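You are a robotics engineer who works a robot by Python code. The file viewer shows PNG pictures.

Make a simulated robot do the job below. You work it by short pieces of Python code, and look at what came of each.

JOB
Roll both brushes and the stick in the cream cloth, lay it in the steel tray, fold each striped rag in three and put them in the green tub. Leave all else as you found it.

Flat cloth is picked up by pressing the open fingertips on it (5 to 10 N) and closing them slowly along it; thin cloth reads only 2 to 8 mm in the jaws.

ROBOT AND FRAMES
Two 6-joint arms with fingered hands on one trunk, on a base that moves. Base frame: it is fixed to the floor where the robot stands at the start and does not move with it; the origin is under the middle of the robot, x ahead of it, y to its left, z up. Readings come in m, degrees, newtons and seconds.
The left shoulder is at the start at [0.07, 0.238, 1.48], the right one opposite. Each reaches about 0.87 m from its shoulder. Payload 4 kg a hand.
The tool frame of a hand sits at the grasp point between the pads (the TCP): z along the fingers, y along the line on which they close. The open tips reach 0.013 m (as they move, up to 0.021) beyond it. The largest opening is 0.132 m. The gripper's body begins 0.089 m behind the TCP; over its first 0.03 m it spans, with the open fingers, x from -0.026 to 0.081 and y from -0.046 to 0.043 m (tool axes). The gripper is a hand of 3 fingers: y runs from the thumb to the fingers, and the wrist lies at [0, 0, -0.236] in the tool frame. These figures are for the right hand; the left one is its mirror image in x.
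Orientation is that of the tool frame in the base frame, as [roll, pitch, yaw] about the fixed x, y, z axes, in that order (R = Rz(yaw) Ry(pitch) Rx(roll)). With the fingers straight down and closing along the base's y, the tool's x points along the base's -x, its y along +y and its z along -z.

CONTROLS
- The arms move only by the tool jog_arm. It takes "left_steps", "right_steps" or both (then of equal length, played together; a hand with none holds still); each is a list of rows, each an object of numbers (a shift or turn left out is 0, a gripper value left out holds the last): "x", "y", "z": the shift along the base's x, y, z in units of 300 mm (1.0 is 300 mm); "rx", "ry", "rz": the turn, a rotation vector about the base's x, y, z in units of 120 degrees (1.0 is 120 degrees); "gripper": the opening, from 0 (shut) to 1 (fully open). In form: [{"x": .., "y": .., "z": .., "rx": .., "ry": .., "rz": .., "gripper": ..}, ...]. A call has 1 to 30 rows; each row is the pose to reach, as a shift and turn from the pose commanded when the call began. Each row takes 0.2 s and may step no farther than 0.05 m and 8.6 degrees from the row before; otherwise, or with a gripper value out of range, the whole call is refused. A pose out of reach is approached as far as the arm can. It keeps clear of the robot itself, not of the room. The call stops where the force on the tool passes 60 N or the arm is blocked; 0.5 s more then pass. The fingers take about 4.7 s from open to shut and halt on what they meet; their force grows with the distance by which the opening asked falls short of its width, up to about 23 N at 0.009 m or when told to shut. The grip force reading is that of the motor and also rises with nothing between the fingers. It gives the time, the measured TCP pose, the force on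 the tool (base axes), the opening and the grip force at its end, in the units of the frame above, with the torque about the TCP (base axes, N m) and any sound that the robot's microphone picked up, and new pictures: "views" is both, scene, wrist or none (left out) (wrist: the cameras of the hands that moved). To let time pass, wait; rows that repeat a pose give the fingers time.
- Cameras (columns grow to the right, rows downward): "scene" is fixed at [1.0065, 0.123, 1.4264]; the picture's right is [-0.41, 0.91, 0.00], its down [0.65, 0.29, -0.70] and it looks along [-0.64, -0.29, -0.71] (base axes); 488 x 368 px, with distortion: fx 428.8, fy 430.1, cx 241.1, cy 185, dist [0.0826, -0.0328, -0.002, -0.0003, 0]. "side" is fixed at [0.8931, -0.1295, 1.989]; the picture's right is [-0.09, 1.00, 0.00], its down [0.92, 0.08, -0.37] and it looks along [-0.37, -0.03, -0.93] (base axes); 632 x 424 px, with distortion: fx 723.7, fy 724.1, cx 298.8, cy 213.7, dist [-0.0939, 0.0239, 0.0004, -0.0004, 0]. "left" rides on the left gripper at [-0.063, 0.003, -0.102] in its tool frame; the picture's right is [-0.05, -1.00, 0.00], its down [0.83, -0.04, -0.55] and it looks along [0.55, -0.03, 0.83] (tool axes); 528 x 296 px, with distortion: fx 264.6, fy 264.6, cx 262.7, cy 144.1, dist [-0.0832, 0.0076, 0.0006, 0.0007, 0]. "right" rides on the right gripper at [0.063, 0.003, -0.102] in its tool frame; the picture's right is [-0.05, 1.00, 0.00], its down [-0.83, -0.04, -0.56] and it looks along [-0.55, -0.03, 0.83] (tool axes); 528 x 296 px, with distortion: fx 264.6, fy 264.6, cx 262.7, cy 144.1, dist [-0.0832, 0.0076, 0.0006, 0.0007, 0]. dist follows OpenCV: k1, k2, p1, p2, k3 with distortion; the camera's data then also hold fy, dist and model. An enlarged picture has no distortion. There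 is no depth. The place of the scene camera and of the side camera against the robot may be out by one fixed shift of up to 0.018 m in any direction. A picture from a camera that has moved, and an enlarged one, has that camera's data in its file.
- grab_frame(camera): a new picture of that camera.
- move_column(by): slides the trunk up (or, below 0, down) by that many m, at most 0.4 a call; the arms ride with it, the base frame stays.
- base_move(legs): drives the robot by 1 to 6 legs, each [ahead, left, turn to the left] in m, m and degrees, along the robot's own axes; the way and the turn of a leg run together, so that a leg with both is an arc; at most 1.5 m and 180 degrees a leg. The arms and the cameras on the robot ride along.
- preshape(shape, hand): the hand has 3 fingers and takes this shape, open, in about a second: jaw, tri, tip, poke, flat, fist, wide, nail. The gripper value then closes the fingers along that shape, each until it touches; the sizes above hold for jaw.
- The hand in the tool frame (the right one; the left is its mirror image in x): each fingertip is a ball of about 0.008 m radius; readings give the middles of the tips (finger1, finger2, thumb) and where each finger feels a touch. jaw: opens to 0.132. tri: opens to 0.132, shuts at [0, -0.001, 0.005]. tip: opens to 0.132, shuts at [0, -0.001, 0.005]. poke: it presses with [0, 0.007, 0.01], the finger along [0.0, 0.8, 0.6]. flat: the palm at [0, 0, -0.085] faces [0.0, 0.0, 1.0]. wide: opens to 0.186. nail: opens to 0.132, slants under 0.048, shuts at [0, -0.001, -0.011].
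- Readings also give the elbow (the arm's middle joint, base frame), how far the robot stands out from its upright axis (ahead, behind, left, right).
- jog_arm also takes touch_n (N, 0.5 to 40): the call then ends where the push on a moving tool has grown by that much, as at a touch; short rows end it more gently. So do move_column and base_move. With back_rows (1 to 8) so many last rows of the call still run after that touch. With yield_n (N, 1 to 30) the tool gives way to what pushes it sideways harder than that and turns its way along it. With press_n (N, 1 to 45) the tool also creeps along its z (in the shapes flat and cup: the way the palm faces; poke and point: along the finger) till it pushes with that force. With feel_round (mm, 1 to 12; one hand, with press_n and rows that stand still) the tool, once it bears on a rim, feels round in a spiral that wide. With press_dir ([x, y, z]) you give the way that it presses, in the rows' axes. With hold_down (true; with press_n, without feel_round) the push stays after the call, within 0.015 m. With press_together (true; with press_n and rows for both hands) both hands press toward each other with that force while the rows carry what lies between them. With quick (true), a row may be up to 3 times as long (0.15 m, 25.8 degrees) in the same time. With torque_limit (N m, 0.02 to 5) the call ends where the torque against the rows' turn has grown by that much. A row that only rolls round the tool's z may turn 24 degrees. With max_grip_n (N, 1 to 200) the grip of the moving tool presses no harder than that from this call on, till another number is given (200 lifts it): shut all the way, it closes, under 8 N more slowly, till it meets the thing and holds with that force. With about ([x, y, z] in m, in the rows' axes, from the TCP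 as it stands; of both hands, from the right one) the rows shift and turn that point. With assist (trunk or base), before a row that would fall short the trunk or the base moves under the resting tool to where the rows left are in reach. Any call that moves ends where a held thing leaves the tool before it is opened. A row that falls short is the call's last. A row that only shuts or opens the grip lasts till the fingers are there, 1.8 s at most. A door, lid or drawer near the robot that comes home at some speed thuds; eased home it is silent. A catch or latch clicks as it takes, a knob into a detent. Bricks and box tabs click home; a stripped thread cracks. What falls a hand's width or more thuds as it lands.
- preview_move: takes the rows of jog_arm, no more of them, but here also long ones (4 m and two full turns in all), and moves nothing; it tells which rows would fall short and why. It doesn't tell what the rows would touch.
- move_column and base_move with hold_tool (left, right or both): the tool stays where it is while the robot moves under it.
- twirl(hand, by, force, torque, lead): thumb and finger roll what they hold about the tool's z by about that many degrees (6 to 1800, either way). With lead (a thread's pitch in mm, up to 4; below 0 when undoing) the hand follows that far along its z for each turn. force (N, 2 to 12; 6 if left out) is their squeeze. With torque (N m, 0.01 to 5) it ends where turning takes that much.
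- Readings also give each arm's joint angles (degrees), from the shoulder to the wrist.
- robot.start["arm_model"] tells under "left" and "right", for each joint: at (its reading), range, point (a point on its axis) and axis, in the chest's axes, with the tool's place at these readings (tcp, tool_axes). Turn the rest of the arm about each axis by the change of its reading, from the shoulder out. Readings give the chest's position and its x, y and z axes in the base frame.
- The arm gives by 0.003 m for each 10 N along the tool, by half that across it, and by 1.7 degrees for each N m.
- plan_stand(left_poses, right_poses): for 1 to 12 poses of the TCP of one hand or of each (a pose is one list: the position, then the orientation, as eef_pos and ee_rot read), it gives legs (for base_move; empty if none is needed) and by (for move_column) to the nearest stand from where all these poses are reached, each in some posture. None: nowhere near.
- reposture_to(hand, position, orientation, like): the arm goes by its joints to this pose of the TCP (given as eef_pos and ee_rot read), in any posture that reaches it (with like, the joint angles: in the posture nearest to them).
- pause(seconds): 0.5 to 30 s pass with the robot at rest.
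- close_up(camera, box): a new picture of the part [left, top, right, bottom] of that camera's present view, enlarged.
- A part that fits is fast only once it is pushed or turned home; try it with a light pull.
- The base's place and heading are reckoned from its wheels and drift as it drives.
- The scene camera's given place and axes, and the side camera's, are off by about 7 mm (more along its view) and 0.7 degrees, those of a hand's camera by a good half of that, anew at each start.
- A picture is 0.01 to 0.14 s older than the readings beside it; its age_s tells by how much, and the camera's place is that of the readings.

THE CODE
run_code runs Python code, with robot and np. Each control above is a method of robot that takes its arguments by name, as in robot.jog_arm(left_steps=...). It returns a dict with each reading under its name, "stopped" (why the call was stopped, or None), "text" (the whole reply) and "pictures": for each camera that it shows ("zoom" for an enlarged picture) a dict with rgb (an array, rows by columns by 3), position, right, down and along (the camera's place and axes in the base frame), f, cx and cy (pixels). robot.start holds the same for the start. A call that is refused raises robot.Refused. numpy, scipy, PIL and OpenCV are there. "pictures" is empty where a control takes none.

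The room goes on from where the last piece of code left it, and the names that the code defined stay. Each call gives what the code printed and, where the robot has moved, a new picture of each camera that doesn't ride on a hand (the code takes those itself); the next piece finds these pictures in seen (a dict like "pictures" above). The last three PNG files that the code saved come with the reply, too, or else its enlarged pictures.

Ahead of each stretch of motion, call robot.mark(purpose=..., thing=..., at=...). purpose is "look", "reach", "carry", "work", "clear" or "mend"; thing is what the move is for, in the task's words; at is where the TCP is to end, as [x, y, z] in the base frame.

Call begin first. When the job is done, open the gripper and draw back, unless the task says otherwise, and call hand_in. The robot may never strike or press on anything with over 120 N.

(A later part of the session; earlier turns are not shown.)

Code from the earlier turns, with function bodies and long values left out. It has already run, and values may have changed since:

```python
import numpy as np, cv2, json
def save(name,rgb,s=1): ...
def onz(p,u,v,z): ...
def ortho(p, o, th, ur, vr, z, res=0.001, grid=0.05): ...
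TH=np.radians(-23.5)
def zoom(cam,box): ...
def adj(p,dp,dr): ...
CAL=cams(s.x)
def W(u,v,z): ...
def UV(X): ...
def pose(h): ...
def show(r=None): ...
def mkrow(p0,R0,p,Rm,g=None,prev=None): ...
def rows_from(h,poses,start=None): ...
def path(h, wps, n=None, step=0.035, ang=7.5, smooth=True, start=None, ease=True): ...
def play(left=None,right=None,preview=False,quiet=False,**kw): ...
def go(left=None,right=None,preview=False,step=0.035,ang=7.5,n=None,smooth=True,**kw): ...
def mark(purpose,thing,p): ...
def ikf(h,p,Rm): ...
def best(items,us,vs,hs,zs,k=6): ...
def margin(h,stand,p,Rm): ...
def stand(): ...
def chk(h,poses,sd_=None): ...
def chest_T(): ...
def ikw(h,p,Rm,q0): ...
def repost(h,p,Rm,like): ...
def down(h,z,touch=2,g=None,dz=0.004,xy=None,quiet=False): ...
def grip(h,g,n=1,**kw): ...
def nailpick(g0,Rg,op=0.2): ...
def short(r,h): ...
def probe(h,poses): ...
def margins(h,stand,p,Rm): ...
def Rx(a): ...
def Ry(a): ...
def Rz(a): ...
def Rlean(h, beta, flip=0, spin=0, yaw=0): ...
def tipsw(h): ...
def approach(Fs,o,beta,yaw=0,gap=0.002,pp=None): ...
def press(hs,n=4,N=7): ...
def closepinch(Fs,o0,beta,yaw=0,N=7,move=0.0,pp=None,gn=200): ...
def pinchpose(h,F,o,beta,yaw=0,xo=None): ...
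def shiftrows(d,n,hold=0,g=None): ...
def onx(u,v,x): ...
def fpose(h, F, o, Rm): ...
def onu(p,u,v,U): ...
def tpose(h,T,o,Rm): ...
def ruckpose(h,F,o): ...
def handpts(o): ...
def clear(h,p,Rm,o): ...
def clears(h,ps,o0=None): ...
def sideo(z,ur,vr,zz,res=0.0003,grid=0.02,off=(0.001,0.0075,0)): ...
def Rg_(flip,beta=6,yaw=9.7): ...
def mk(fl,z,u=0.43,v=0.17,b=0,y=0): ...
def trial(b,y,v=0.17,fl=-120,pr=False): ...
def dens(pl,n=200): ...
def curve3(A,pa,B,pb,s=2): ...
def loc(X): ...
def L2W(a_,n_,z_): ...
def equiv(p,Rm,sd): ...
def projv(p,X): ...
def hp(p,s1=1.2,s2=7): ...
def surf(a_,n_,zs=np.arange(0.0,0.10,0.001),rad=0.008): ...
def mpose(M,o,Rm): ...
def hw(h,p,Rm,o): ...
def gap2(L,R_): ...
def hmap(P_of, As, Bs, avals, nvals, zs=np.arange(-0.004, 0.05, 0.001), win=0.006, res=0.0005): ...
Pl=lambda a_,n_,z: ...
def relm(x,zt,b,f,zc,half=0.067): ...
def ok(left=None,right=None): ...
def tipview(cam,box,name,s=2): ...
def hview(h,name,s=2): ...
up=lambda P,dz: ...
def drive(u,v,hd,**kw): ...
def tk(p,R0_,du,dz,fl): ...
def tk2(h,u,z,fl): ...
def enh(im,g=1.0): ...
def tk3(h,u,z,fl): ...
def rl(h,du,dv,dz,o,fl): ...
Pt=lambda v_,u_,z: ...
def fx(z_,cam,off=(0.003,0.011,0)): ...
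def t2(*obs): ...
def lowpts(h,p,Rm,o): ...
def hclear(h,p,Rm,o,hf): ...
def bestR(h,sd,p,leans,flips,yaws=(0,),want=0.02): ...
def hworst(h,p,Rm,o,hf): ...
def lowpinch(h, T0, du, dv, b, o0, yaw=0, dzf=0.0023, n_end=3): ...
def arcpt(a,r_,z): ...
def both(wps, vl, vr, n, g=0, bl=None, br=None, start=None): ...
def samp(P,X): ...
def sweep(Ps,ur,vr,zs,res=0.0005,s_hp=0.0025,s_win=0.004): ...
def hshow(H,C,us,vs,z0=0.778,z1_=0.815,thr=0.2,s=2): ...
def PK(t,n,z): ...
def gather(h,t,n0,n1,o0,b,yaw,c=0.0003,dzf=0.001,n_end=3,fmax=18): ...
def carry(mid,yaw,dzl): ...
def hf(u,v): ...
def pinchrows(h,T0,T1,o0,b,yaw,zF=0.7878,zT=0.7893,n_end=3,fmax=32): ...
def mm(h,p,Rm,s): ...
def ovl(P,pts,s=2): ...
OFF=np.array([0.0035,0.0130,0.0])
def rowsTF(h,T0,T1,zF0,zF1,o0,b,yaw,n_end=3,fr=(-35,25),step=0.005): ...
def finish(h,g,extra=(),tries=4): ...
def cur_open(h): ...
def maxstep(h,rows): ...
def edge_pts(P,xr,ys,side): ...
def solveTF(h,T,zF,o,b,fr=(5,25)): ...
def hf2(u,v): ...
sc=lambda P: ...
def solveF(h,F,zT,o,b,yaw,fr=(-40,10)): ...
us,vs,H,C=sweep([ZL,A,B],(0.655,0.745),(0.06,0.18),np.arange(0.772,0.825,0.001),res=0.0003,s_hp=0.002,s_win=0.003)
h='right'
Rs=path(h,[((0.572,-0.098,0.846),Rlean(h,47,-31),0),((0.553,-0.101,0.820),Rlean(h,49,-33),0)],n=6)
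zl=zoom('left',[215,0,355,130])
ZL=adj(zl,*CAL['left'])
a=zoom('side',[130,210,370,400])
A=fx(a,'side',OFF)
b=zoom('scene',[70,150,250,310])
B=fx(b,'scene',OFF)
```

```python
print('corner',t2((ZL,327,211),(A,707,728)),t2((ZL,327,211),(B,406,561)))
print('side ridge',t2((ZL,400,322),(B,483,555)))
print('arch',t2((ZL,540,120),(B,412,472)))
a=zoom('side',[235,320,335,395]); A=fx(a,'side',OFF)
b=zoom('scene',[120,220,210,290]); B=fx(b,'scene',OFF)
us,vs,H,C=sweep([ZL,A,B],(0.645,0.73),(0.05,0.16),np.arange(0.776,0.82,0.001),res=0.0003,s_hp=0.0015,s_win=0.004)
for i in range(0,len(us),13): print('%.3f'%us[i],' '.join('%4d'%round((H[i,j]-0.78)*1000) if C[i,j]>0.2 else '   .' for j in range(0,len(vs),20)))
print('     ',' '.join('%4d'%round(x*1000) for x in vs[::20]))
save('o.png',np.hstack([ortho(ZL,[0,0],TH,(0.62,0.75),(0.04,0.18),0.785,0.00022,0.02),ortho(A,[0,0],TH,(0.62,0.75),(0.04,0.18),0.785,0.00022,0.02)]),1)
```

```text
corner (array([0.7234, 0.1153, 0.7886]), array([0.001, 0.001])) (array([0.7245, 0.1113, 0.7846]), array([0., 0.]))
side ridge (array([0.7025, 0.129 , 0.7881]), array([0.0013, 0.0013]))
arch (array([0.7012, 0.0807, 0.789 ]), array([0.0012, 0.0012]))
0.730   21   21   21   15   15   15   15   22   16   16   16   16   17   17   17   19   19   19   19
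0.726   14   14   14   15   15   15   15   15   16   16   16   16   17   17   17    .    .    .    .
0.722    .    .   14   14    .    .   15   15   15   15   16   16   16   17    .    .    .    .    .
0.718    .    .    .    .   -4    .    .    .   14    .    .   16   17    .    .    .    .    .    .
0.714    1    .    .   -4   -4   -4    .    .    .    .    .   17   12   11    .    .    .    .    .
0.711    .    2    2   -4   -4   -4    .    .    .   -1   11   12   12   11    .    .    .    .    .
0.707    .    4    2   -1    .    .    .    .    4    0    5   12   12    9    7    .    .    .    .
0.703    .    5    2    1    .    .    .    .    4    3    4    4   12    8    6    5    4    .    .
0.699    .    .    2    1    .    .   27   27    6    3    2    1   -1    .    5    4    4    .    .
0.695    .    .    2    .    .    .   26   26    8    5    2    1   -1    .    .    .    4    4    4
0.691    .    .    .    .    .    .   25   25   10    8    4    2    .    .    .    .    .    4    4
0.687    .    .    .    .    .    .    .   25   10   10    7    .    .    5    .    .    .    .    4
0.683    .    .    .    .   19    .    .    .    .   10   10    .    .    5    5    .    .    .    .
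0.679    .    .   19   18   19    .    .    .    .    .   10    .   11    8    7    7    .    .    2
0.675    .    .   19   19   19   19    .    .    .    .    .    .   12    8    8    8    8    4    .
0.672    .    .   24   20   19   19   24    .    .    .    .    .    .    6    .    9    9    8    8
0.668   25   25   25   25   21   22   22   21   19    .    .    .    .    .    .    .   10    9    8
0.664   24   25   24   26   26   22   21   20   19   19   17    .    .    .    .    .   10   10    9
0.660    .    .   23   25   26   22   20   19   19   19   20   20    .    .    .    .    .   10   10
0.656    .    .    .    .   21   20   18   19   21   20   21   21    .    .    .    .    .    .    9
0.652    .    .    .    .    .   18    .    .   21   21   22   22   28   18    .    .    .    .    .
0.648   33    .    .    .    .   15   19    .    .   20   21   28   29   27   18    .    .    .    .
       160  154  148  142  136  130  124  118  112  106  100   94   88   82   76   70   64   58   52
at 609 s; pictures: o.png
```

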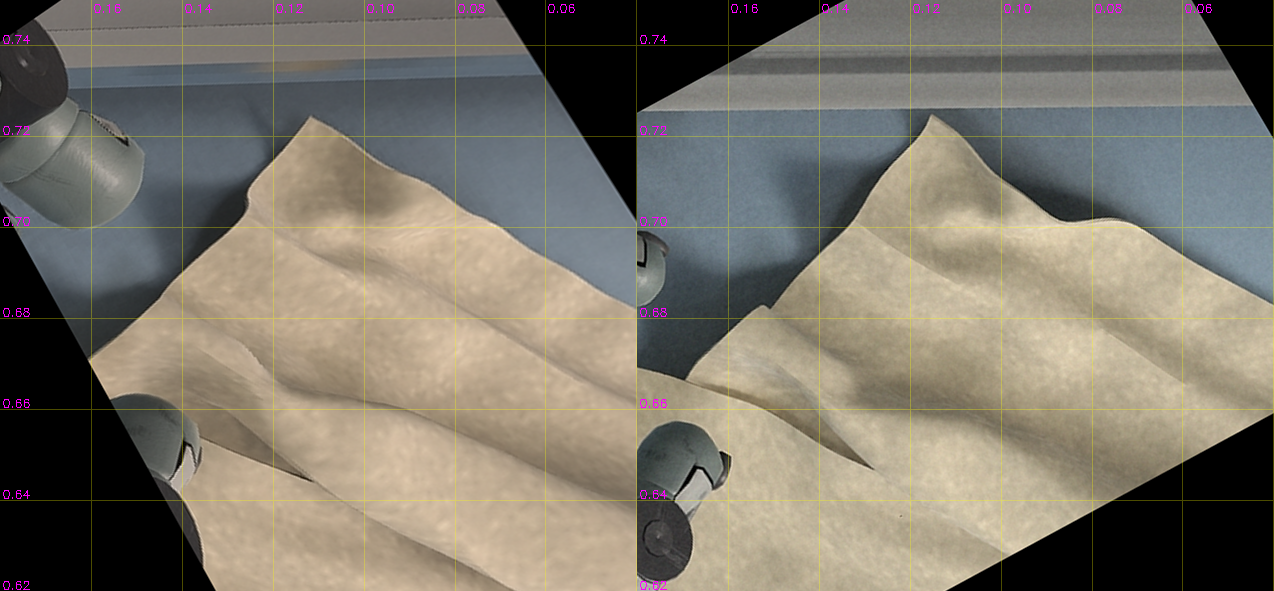

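```python
h='left'; o=0.026
for yaw in (15,20,25):
    x,T,f=solveF(h,(0.712,0.114,0.7885),0.7900,o,61,yaw); print(yaw,T.round(4),f,round(hclear(h,x[0],x[1],o,hf2),4),hworst(h,x[0],x[1],o,hf2),mm(h,x[0],x[1],stand()))
    X,r_=lowpts(h,x[0],x[1],o); m=(X[:,0]-r_<0.648)&(X[:,1]-r_<0.128); print('  over tools', (X[m,2]-r_[m]).min().round(4) if m.any() else None)
```

```text
15 [0.6704 0.0977 0.7899] -12.5 -0.001 (-1.0, 30, [0.712, 0.114, 0.788])   82a
  over tools 0.7862
20 [0.672  0.0942 0.7899] -12.5 -0.001 (-1.0, 30, [0.712, 0.114, 0.788])   71a
  over tools 0.7862
25 [0.6739 0.0908 0.7899] -12.5 -0.001 (-1.0, 30, [0.712, 0.114, 0.788])   57a
  over tools 0.7862
at 609 s; pictures: none, as the robot has not moved
```

```python
for o,yaw in ((0.026,20),(0.021,22),(0.021,28)):
    x,T,f=solveF(h,(0.7125,0.114,0.7885),0.7905,o,61,yaw)
    X,r_=lowpts(h,x[0],x[1],o); m=(X[:,0]<0.68)&(X[:,2]<0.83)
    print(o,yaw,f); print(np.c_[X[m],r_[m]].round(3))
```

```text
0.026 20 -11.5
[[0.673 0.094 0.791 0.011]
 [0.669 0.098 0.793 0.011]
 [0.665 0.101 0.795 0.011]
 [0.662 0.105 0.797 0.012]
 [0.658 0.108 0.799 0.012]
 [0.658 0.108 0.799 0.012]
 [0.651 0.112 0.801 0.012]
 [0.645 0.116 0.804 0.013]
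 [0.638 0.12  0.806 0.013]
 [0.632 0.124 0.809 0.014]
 [0.632 0.124 0.809 0.014]
 [0.63  0.135 0.815 0.014]
 [0.629 0.145 0.821 0.014]
 [0.627 0.156 0.828 0.014]]
0.021 22 -13.0
[[0.678 0.095 0.791 0.011]
 [0.674 0.098 0.793 0.011]
 [0.67  0.101 0.795 0.011]
 [0.666 0.104 0.797 0.012]
 [0.662 0.108 0.799 0.012]
 [0.662 0.108 0.799 0.012]
 [0.655 0.111 0.801 0.012]
 [0.648 0.115 0.803 0.013]
 [0.642 0.118 0.805 0.013]
 [0.635 0.122 0.807 0.014]
 [0.635 0.122 0.807 0.014]
 [0.632 0.132 0.814 0.014]
 [0.63  0.143 0.82  0.014]
 [0.628 0.153 0.827 0.014]]
0.021 28 -13.0
[[0.68  0.091 0.791 0.011]
 [0.676 0.094 0.793 0.011]
 [0.671 0.097 0.795 0.011]
 [0.667 0.1   0.797 0.012]
 [0.663 0.102 0.799 0.012]
 [0.663 0.102 0.799 0.012]
 [0.656 0.105 0.801 0.012]
 [0.649 0.108 0.803 0.013]
 [0.642 0.111 0.805 0.013]
 [0.634 0.114 0.807 0.014]
 [0.634 0.114 0.807 0.014]
 [0.631 0.124 0.814 0.014]
 [0.627 0.134 0.82  0.014]
 [0.624 0.144 0.827 0.014]]
at 609 s; pictures: none, as the robot has not moved
```

```python
def hf3(u,v):
    u=np.asarray(u); v=np.asarray(v)
    return np.maximum(hf2(u,v),np.where((u>0.575)&(u<0.645)&(v>-0.06)&(v<0.127),0.802,0.78))
for F in ((0.7125,0.114),(0.7105,0.116),(0.709,0.118)):
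  for yaw in (5,10,15):
    for b_ in (56,61):
      for o in (0.021,):
        x,T,f=solveF(h,(F[0],F[1],0.7885),0.7908,o,b_,yaw)
        X,r_=lowpts(h,x[0],x[1],o)
        k=X[:,2]>0.7925; Xs=X[k]; rs=r_[k]; c1=c2=1
        for du,dv in [(0,0)]+[(0.7*np.cos(a_),0.7*np.sin(a_)) for a_ in np.arange(8)*np.pi/4]:
            zb=Xs[:,2]-rs*np.sqrt(1-du*du-dv*dv); uu=Xs[:,0]+du*rs; vv=Xs[:,1]+dv*rs
            d=zb-hf3(uu,vv); c1=min(c1,d[uu>0.7].min()); c2=min(c2,d[uu<0.65].min())
        print(F,yaw,b_,o,T.round(3),f,'rim %.1f roll %.1f'%(c1*1000,c2*1000))
```

```text
(0.7125, 0.114) 5 56 0.021 [0.674 0.105 0.791] -12.0 rim -11.0 roll 14.5
(0.7125, 0.114) 5 61 0.021 [0.674 0.106 0.791] -13.0 rim -12.2 roll 12.0
(0.7125, 0.114) 10 56 0.021 [0.675 0.101 0.791] -12.0 rim -11.0 roll -5.1
(0.7125, 0.114) 10 61 0.021 [0.674 0.102 0.791] -13.0 rim -12.2 roll -8.1
(0.7125, 0.114) 15 56 0.021 [0.676 0.098 0.791] -12.0 rim 2.4 roll -6.3
(0.7125, 0.114) 15 61 0.021 [0.676 0.099 0.791] -13.0 rim 4.3 roll -9.9
(0.7105, 0.116) 5 56 0.021 [0.672 0.107 0.791] -12.0 rim -11.0 roll -5.1
(0.7105, 0.116) 5 61 0.021 [0.672 0.108 0.791] -13.0 rim -12.2 roll 10.3
(0.7105, 0.116) 10 56 0.021 [0.673 0.103 0.791] -12.0 rim -2.1 roll -5.1
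(0.7105, 0.116) 10 61 0.021 [0.672 0.104 0.791] -13.0 rim -4.3 roll -8.1
(0.7105, 0.116) 15 56 0.021 [0.674 0.1   0.791] -12.0 rim 4.9 roll -6.3
(0.7105, 0.116) 15 61 0.021 [0.674 0.101 0.791] -13.0 rim 4.3 roll -10.0
(0.709, 0.118) 5 56 0.021 [0.67  0.109 0.791] -12.0 rim -6.5 roll 13.3
(0.709, 0.118) 5 61 0.021 [0.67  0.11  0.791] -13.0 rim -8.3 roll 10.3
(0.709, 0.118) 10 56 0.021 [0.671 0.105 0.791] -12.0 rim 4.9 roll -7.5
(0.709, 0.118) 10 61 0.021 [0.671 0.106 0.791] -13.0 rim 3.6 roll -8.1
(0.709, 0.118) 15 56 0.021 [0.673 0.102 0.791] -12.0 rim 4.9 roll -7.5
(0.709, 0.118) 15 61 0.021 [0.672 0.103 0.791] -13.0 rim 4.3 roll -10.0
at 609 s; pictures: none, as the robot has not moved
```

```python
h='left'; o=0.022
x,T,f=solveF(h,(0.712,0.1155,0.7885),0.7920,o,59,15); print(T,f)
Ls=path(h,[(x[0]+[-0.004,0.012,0.028],x[1],o/.132),(x[0]+[-0.001,0.001,0.017],x[1],o/.132)],n=6)
Ls+=[(x[0]+[0,0,d],x[1],o/.132) for d in (0.010,0.005,0.002,0.0)]
print([round(hclear(h,y[0],y[1],o,hf3),4) for i,y in enumerate(Ls)],maxstep(h,Ls),chk(h,Ls)); assert ok(Ls)
mark('reach','cream cloth (left tail corner)',x[0])
r=play(left=Ls)
zl=zoom('left',[195,65,355,235]); save('zl.png',enh(zl['rgb']),2)
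a=zoom('side',[235,320,335,395]); save('a.png',a['rgb'],1.5); print(tipsw('left').round(4))
```

```text
[0.6744362  0.09992374 0.792013  ] -10.5
[np.float64(0.0238), np.float64(0.0246), np.float64(0.0255), np.float64(0.0255), np.float64(0.0183), np.float64(0.0098), np.float64(0.0052), np.float64(0.0002), np.float64(-0.0028), np.float64(-0.0048)] (0.0162, 3.98) (0.081, 'abd', 7)
left uvz [0.6927 0.1081 0.7977] z [ 0.31 -0.8  -0.51] y [0.95 0.26 0.18] open 0.0217 gf 0.1 F [1.9 0.4 5.1] q [-0.7, 3.1, 0.0, 92.8, 60.4, -73.1, 0.8]
right uvz [ 0.5528 -0.1006  0.8207] z [ 0.36  0.75 -0.55] y [ 0.84 -0.    0.54] open 0.0 gf 16.0 F [-1.3 -1.1  0.5] q [-30.5, 26.4, 0.0, 120.4, 73.5, -56.8, -19.2]
t 611.3 stopped None chest [0.208 0.041 1.256] base [0.2089, -0.0491, -23.3]
  | left_touch: [-, [0.0162, 0.0176, 0.014], -]
  | left joints allow a turn about the tool's z of: [170.0, -170.0]
[[0.7121 0.1026 0.8082]
 [0.7131 0.1155 0.7883]
 [0.6747 0.0992 0.7916]]
at 611 s; pictures: scene, side, zl.png, a.png
```

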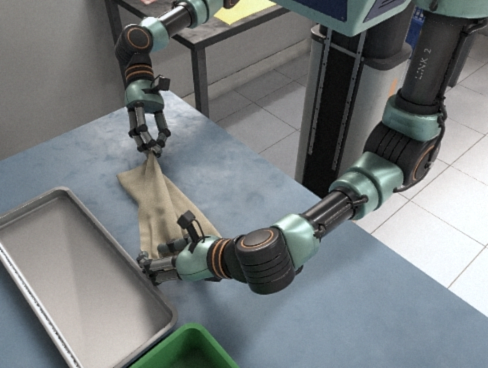

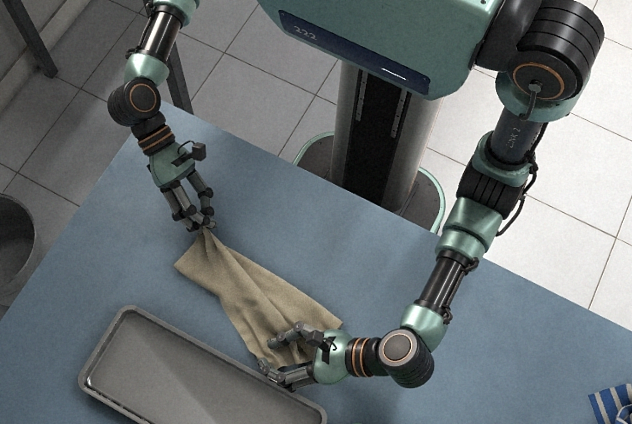

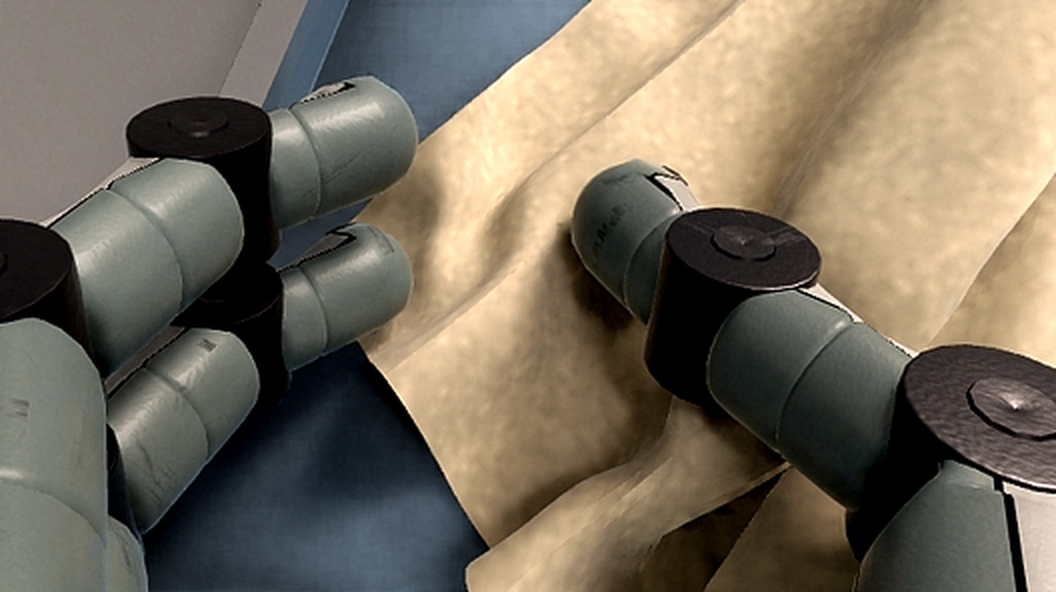

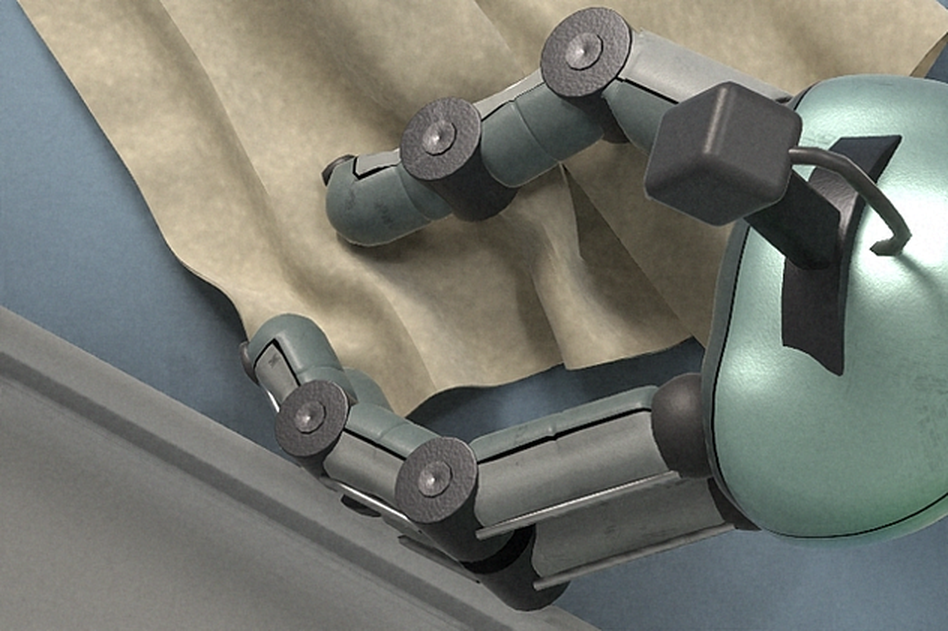

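```python
h='left'; Ls=[]
T0=np.array([0.6750,0.1000]); T1=np.array([0.6800,0.1045])
for i,(o,zF,zT) in enumerate([(0.022,0.7878,0.7900),(0.018,0.7877,0.7895),(0.014,0.7877,0.7893),(0.010,0.7877,0.7893),(0.005,0.7877,0.7893),(0.0,0.7877,0.7893),(0.0,0.7877,0.7893),(0.0,0.7877,0.7893),(0.0,0.7877,0.7893)]):
    a_=min(i/5,1); T=np.r_[T0+(T1-T0)*a_,zT]; oe=max(o,0.003); best_=None
    for f in np.arange(-34,0,0.5):
        Rm=Rz(15)@Rlean(h,62,f); p=tpose(h,T,oe,Rm); F=p-fpose(h,np.zeros(3),oe,Rm); e=abs(F[2]-zF)
        if best_ is None or e<best_[0]: best_=(e,f,p,Rm,F)
    e,f,p,Rm,F=best_; Ls.append((p,Rm,o/.132)); print(f,F.round(4),round(hclear(h,p,Rm,oe,hf2),4),hworst(h,p,Rm,oe,hf2))
print(maxstep(h,Ls),chk(h,Ls)); assert ok(Ls)
r=finish(h,Ls)
zl=zoom('left',[195,65,355,235]); save('zl.png',enh(zl['rgb']),2)
b=zoom('scene',[120,220,210,290]); save('b.png',b['rgb'],2); print(tipsw('left').round(4))
```

```text
-12.5 [0.7129 0.1151 0.7876] -0.002 (-1.9, 30, [0.713, 0.115, 0.788])
-14.5 [0.7102 0.115  0.7876] -0.0019 (-1.9, 30, [0.71, 0.115, 0.788])
-17.0 [0.7075 0.1149 0.7878] -0.0017 (-1.7, 30, [0.708, 0.115, 0.788])
-19.0 [0.7049 0.1148 0.7876] -0.0019 (-1.9, 30, [0.705, 0.115, 0.788])
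-23.0 [0.7015 0.1145 0.7877] -0.0018 (-1.8, 30, [0.702, 0.115, 0.788])
-25.0 [0.7008 0.115  0.7877] -0.0018 (-1.8, 30, [0.701, 0.115, 0.788])
-25.0 [0.7008 0.115  0.7877] -0.0018 (-1.8, 30, [0.701, 0.115, 0.788])
-25.0 [0.7008 0.115  0.7877] -0.0018 (-1.8, 30, [0.701, 0.115, 0.788])
-25.0 [0.7008 0.115  0.7877] -0.0018 (-1.8, 30, [0.701, 0.115, 0.788])
(0.0017, 4.0) (0.083, 'abd', 5)
left uvz [0.6868 0.1105 0.7956] z [ 0.42 -0.8  -0.43] y [0.88 0.23 0.42] open 0.0059 gf 16.0 F [1.4 0.6 6.9] q [-5.9, 3.5, 0.0, 94.3, 66.2, -64.4, -17.0]
right uvz [ 0.5523 -0.1006  0.8208] z [ 0.36  0.75 -0.55] y [ 0.84 -0.    0.54] open 0.0 gf 15.7 F [-1.3 -1.2  0.5] q [-30.5, 26.4, 0.0, 120.4, 73.5, -56.8, -19.2]
t 612.9 stopped None chest [0.208 0.041 1.256] base [0.2089, -0.0491, -23.3]
  | left_touch: [-, [0.0162, 0.0058, 0.0128], -]
  | left joints allow a turn about the tool's z of: [150.0, -190.0]
[[0.6883 0.1036 0.8059]
 [0.6981 0.1165 0.7882]
 [0.6852 0.1093 0.7956]]
at 613 s; pictures: scene, side, zl.png, b.png
```

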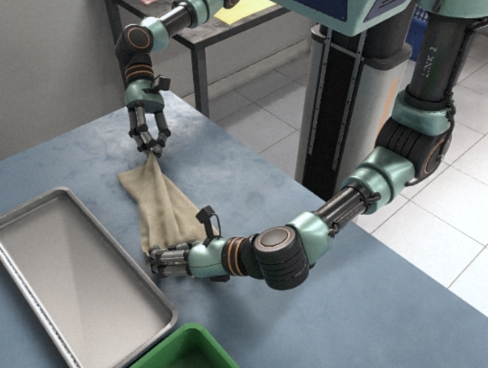

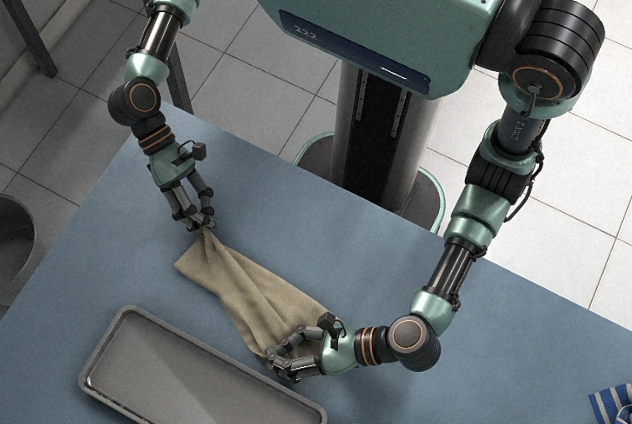

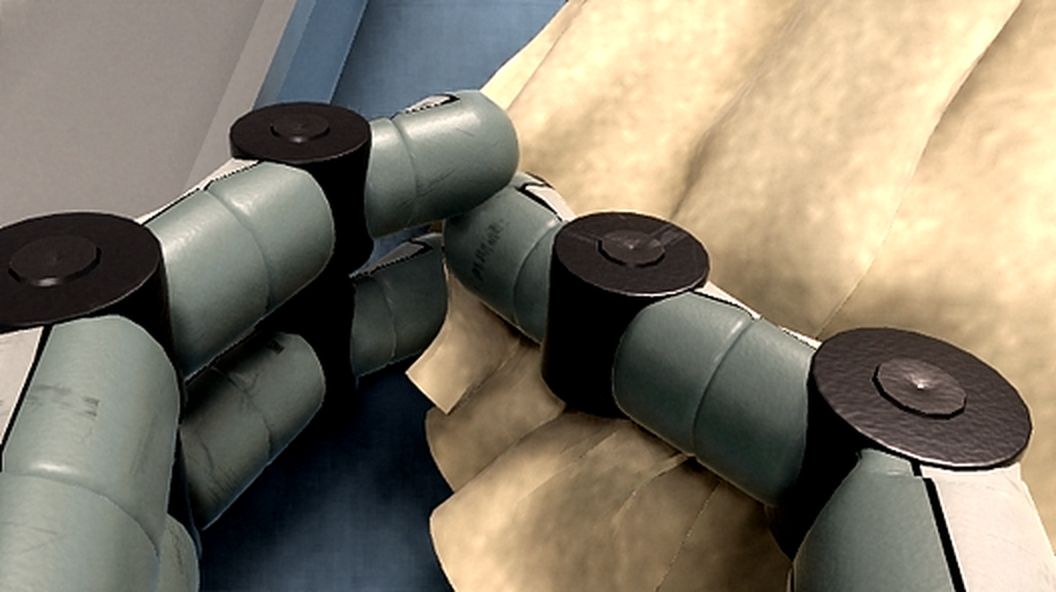

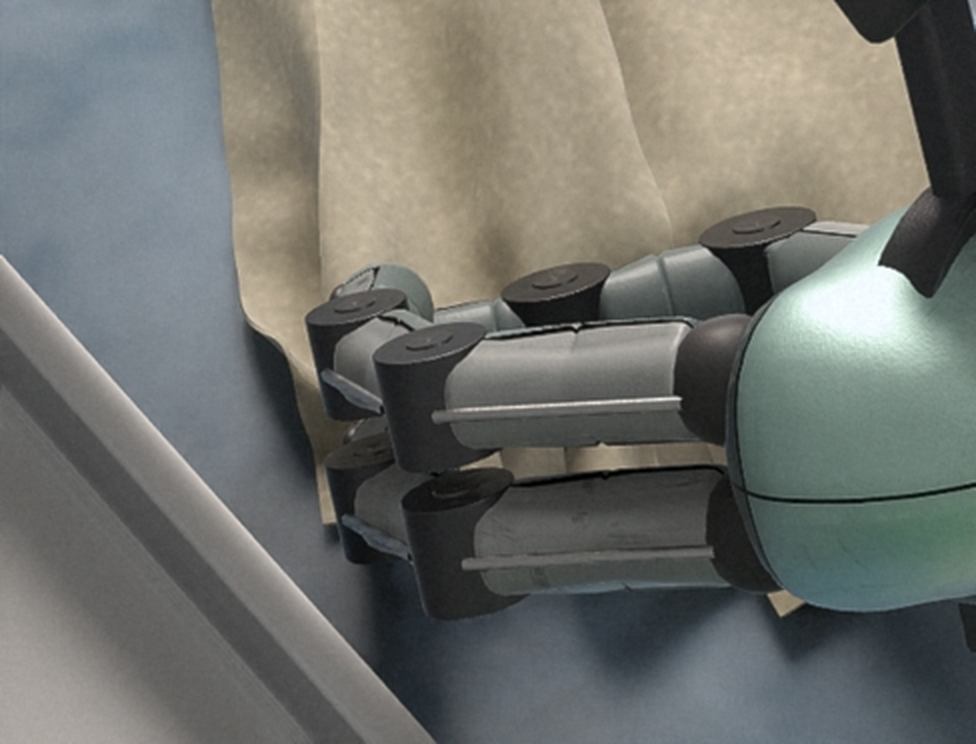

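```python
h='left'; p,Rm=pose(h)
Ls=path(h,[(p+[-0.001,0.001,0.010],Rm,0),((0.678,0.117,0.835),Rz(11)@Rlean(h,56,-22),0),((0.655,0.129,0.870),Rz(6)@Rlean(h,50,-22),0)],n=10)
mark('work','cream cloth (roll the tail over)',Ls[-1][0]); print(maxstep(h,Ls),chk(h,Ls)); assert ok(Ls)
r=play(left=Ls)
cl8=hview('left','l.png')
a=zoom('side',[130,190,370,380]); save('a.png',a['rgb'],2)
b=zoom('scene',[70,140,250,300]); save('b.png',b['rgb'],2)
```

```text
(0.0094, 1.97) (0.055, 'ring', 9)
left uvz [0.6548 0.1284 0.8698] z [ 0.32 -0.74 -0.59] y [0.92 0.1  0.37] open 0.0015 gf 7.0 F [1.9 0.5 2.9] q [-6.3, 6.1, 0.0, 115.4, 53.5, -81.9, 3.2]
right uvz [ 0.5526 -0.1006  0.8207] z [ 0.36  0.75 -0.55] y [ 0.84 -0.    0.54] open 0.0 gf 15.9 F [-1.5 -1.3  0.3] q [-30.5, 26.4, 0.0, 120.4, 73.5, -56.8, -19.2]
t 615.3 stopped None chest [0.208 0.041 1.256] base [0.2089, -0.0491, -23.3]
  | left joints allow a turn about the tool's z of: [170.0, -160.0]
at 615 s; pictures: scene, side, l.png, a.png, b.png
```

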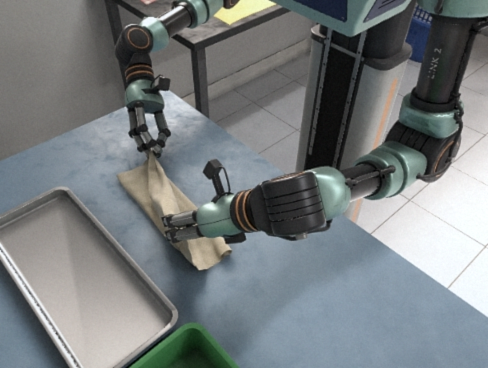

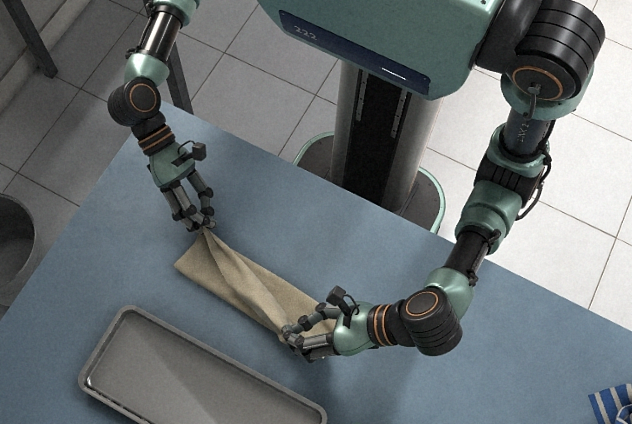

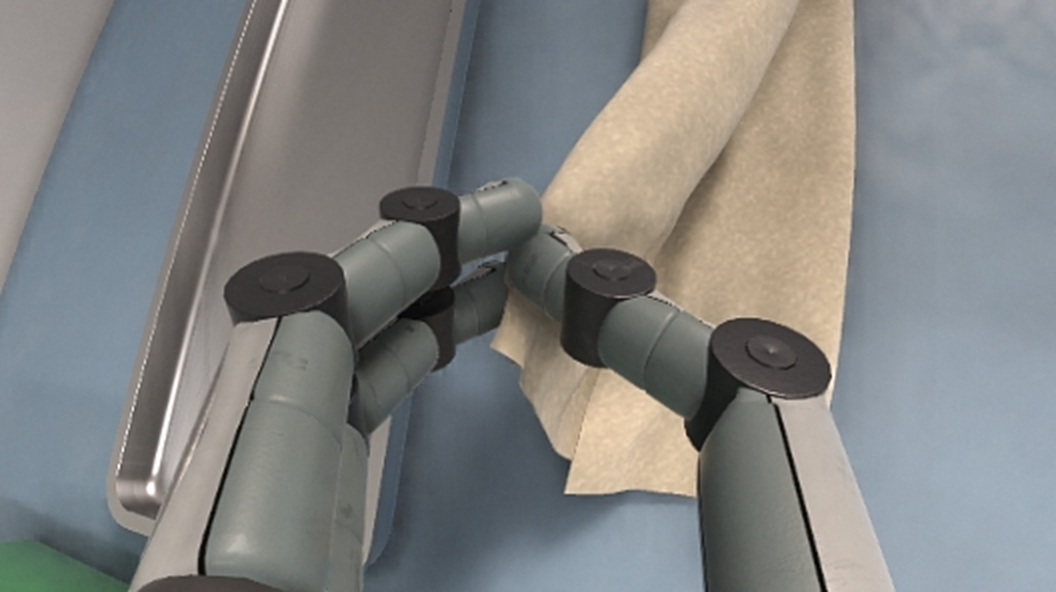

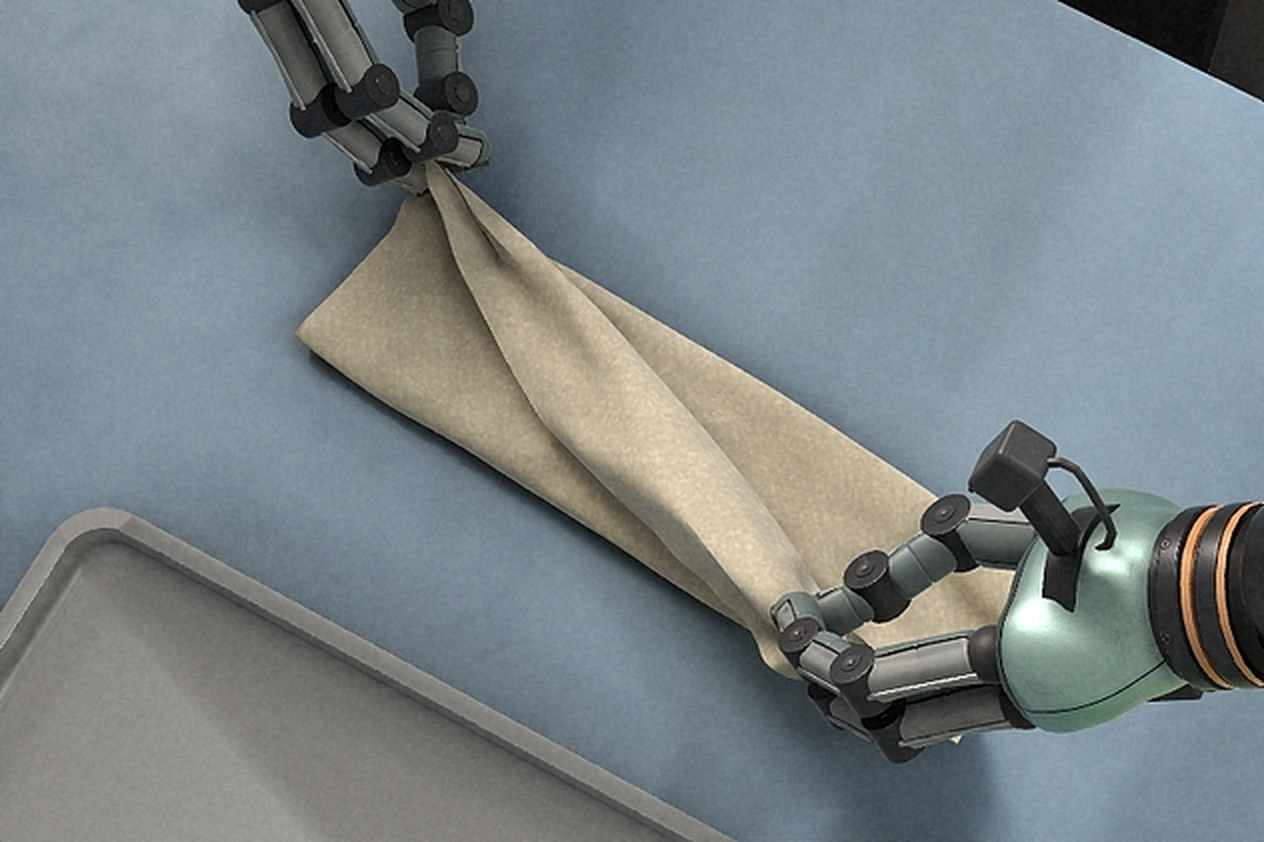

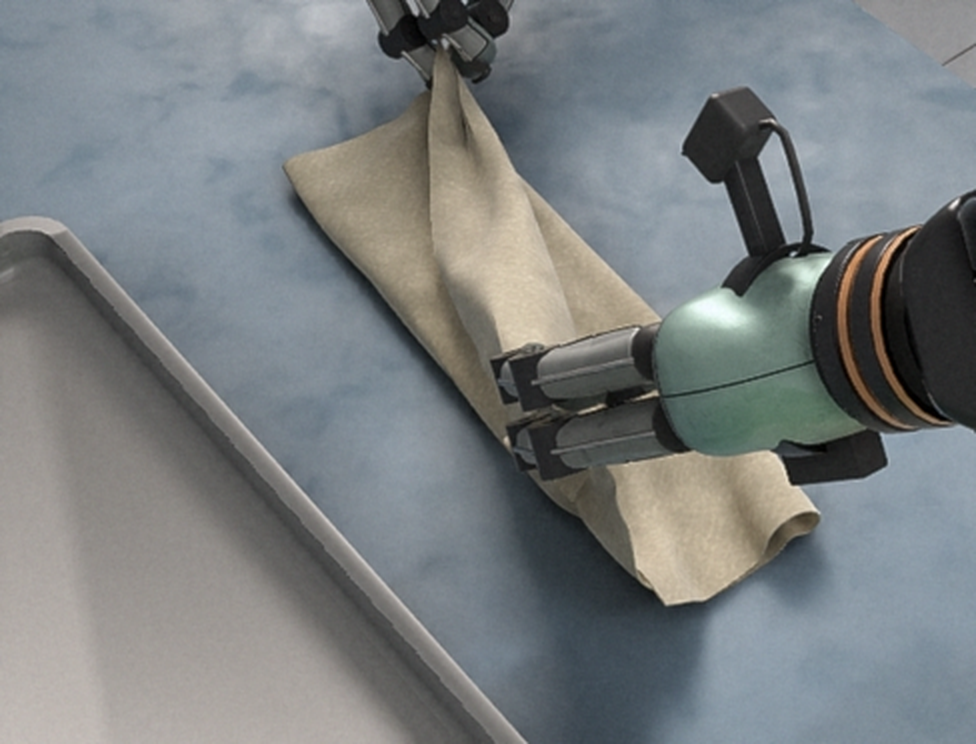

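```python
h='left'
Ls=path(h,[((0.632,0.146,0.878),Rz(3)@Rlean(h,48,-25),0),((0.595,0.158,0.868),Rlean(h,48,-30),0),((0.565,0.162,0.845),Rlean(h,48,-33),0),((0.548,0.162,0.822),Rlean(h,49,-35),0)],n=12)
Rs=path('right',[((0.565,-0.097,0.842),Rlean('right',48,-33),0),((0.560,-0.099,0.838),Rlean('right',48,-34),0),((0.548,-0.101,0.820),Rlean('right',49,-35),0)],n=12)
print([round(float(np.linalg.norm(x[0]-y[0])),3) for x,y in zip(Ls,Rs)])
print(maxstep(h,Ls),chk(h,Ls),chk('right',Rs)); assert ok(Ls,Rs)
mark('work','cream cloth (roll the tail over)',Ls[-1][0])
r=play(left=Ls,right=Rs)
cl8=hview('left','l.png')
a=zoom('side',[150,180,390,370]); save('a.png',a['rgb'],2)
b=zoom('scene',[90,130,270,290]); save('b.png',b['rgb'],2)
```

```text
[0.256, 0.258, 0.259, 0.258, 0.257, 0.259, 0.26, 0.261, 0.262, 0.263, 0.263, 0.263]
(0.0124, 1.81) (0.031, 'ring', 8) (0.028, 'ring', 5)
left uvz [0.5477 0.1621 0.8217] z [ 0.38 -0.75 -0.54] y [0.82 0.   0.57] open 0.0015 gf 7.0 F [ 2.1 -0.5  3.1] q [-30.9, 19.4, 0.0, 121.8, 68.2, -59.7, -21.4]
right uvz [ 0.5478 -0.1007  0.8198] z [ 0.37  0.76 -0.54] y [0.82 0.01 0.57] open 0.0 gf 15.7 F [-1.4 -0.4  0.4] q [-31.9, 26.8, 0.0, 120.4, 75.1, -54.8, -22.9]
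t 618.9 stopped None chest [0.208 0.041 1.256] base [0.2089, -0.0491, -23.3]
  | left joints allow a turn about the tool's z of: [150.0, -190.0]
  | right joints allow a turn about the tool's z of: [190.0, -150.0]
at 619 s; pictures: scene, side, l.png, a.png, b.png
```

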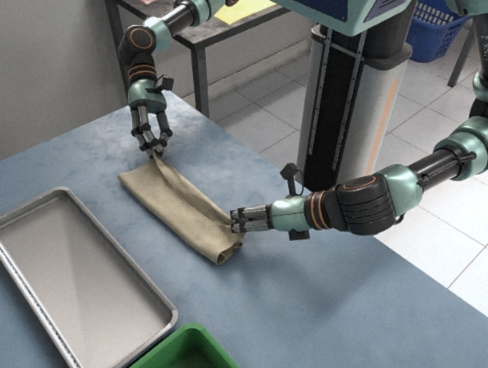

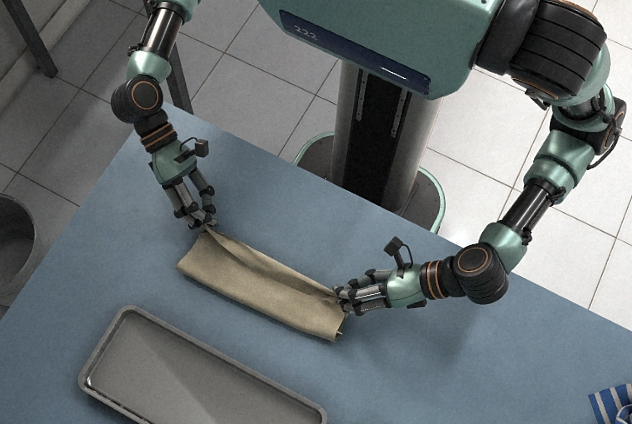

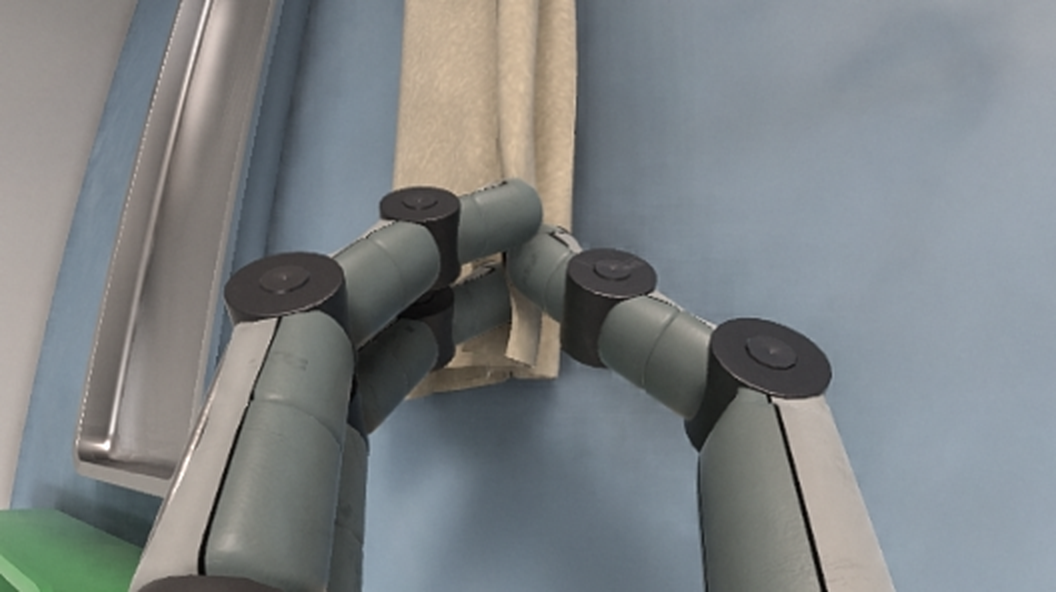

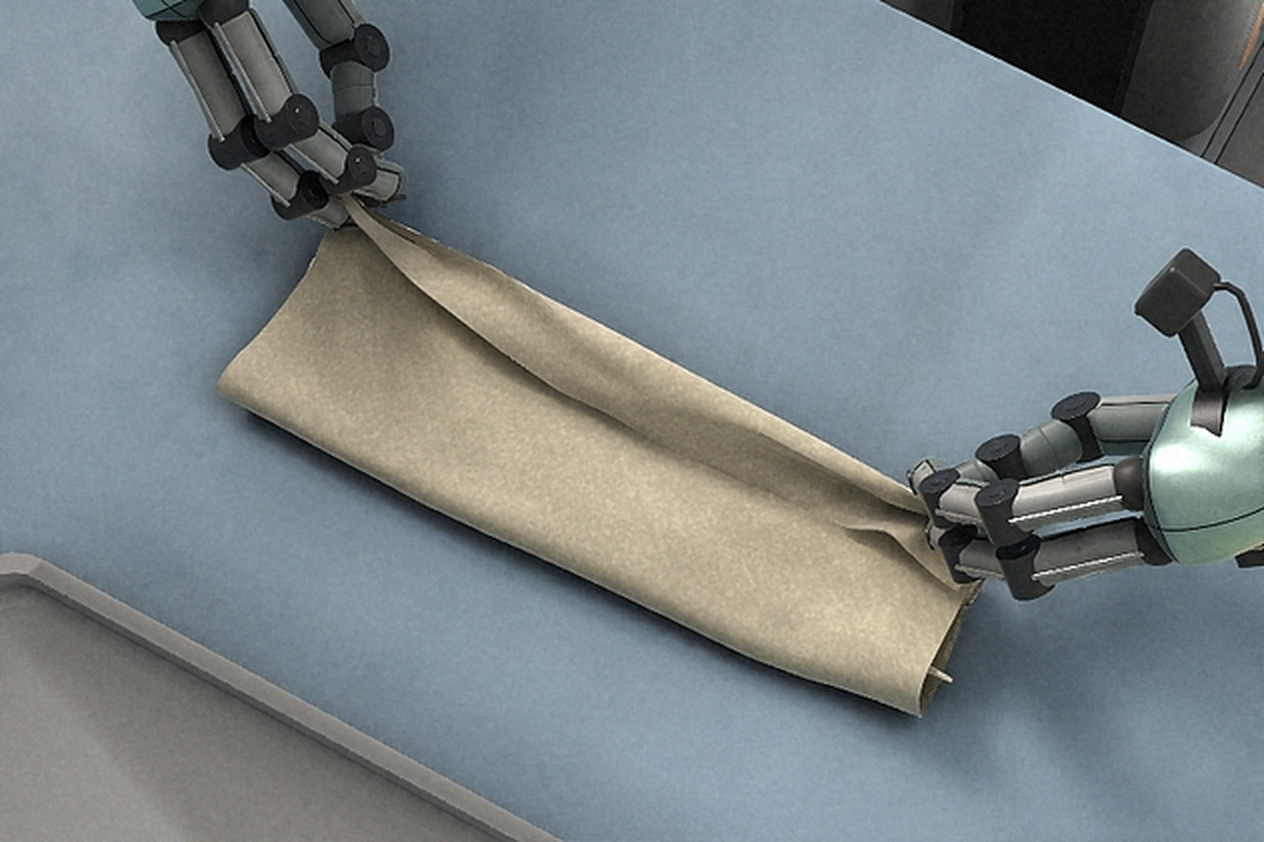

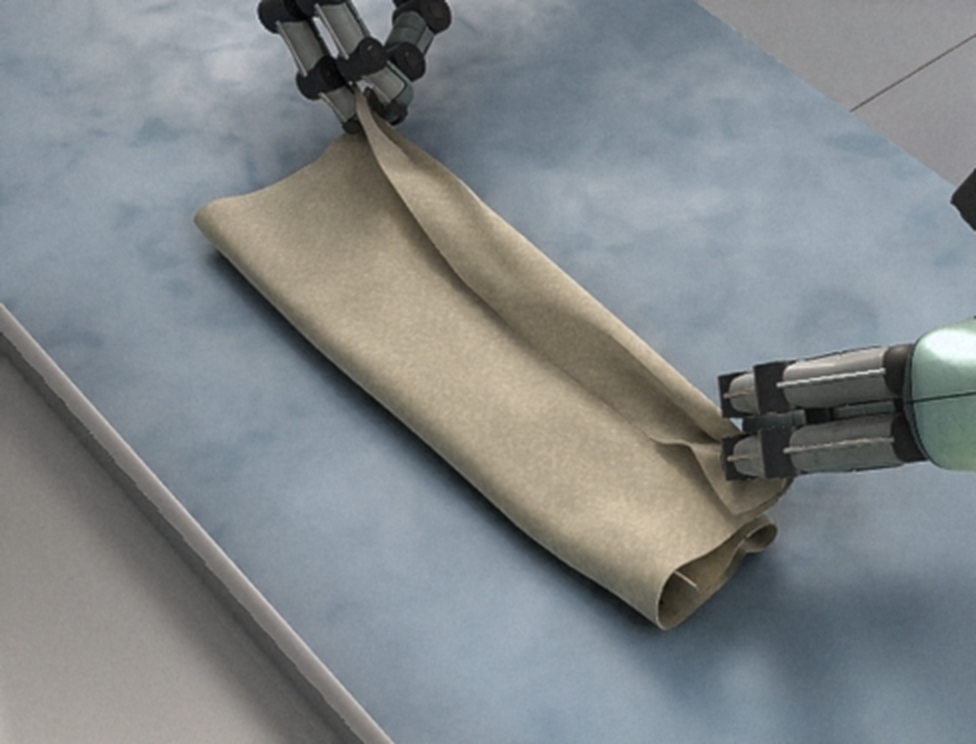

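```python
A=fx(a,'side',OFF); B=fx(b,'scene',OFF)
print('far right',t2((A,218,385),(B,196,217)),'far left',t2((A,920,716),(B,665,629)),'flap tip',t2((A,952,681),(B,696,590)))
print('hem left corner',t2((A,955,587),(B,737,514)),t2((A,885,531),(B,692,447)))
C8=adj(cl8,*CAL['left'])
print('N',[UV(onz(C8,x/2,y/2,0.79)).round(4) for x,y in [(558,377),(573,200),(577,50)]])
save('o.png',ortho(A,[0,0],TH,(0.50,0.68),(-0.14,0.22),0.80,0.0003,0.02),1)
zl=zoom('left',[180,0,340,210]); save('zl.png',enh(zl['rgb']),2)
cr8=hview('right','r.png')
```

```text
far right (array([ 0.639 , -0.1114,  0.7931]), array([0.0008, 0.0008])) far left (array([0.6207, 0.1888, 0.7823]), array([0.0002, 0.0002])) flap tip (array([0.6082, 0.194 , 0.8014]), array([0.0006, 0.0006]))
hem left corner (array([0.5756, 0.179 , 0.8035]), array([0.0001, 0.0001])) (array([0.5702, 0.1463, 0.8093]), array([0.0003, 0.0003]))
N [array([0.5551, 0.1835, 0.79  ]), array([0.5514, 0.1312, 0.79  ]), array([0.5507, 0.0771, 0.79  ])]
at 619 s; pictures: o.png, zl.png, r.png
```

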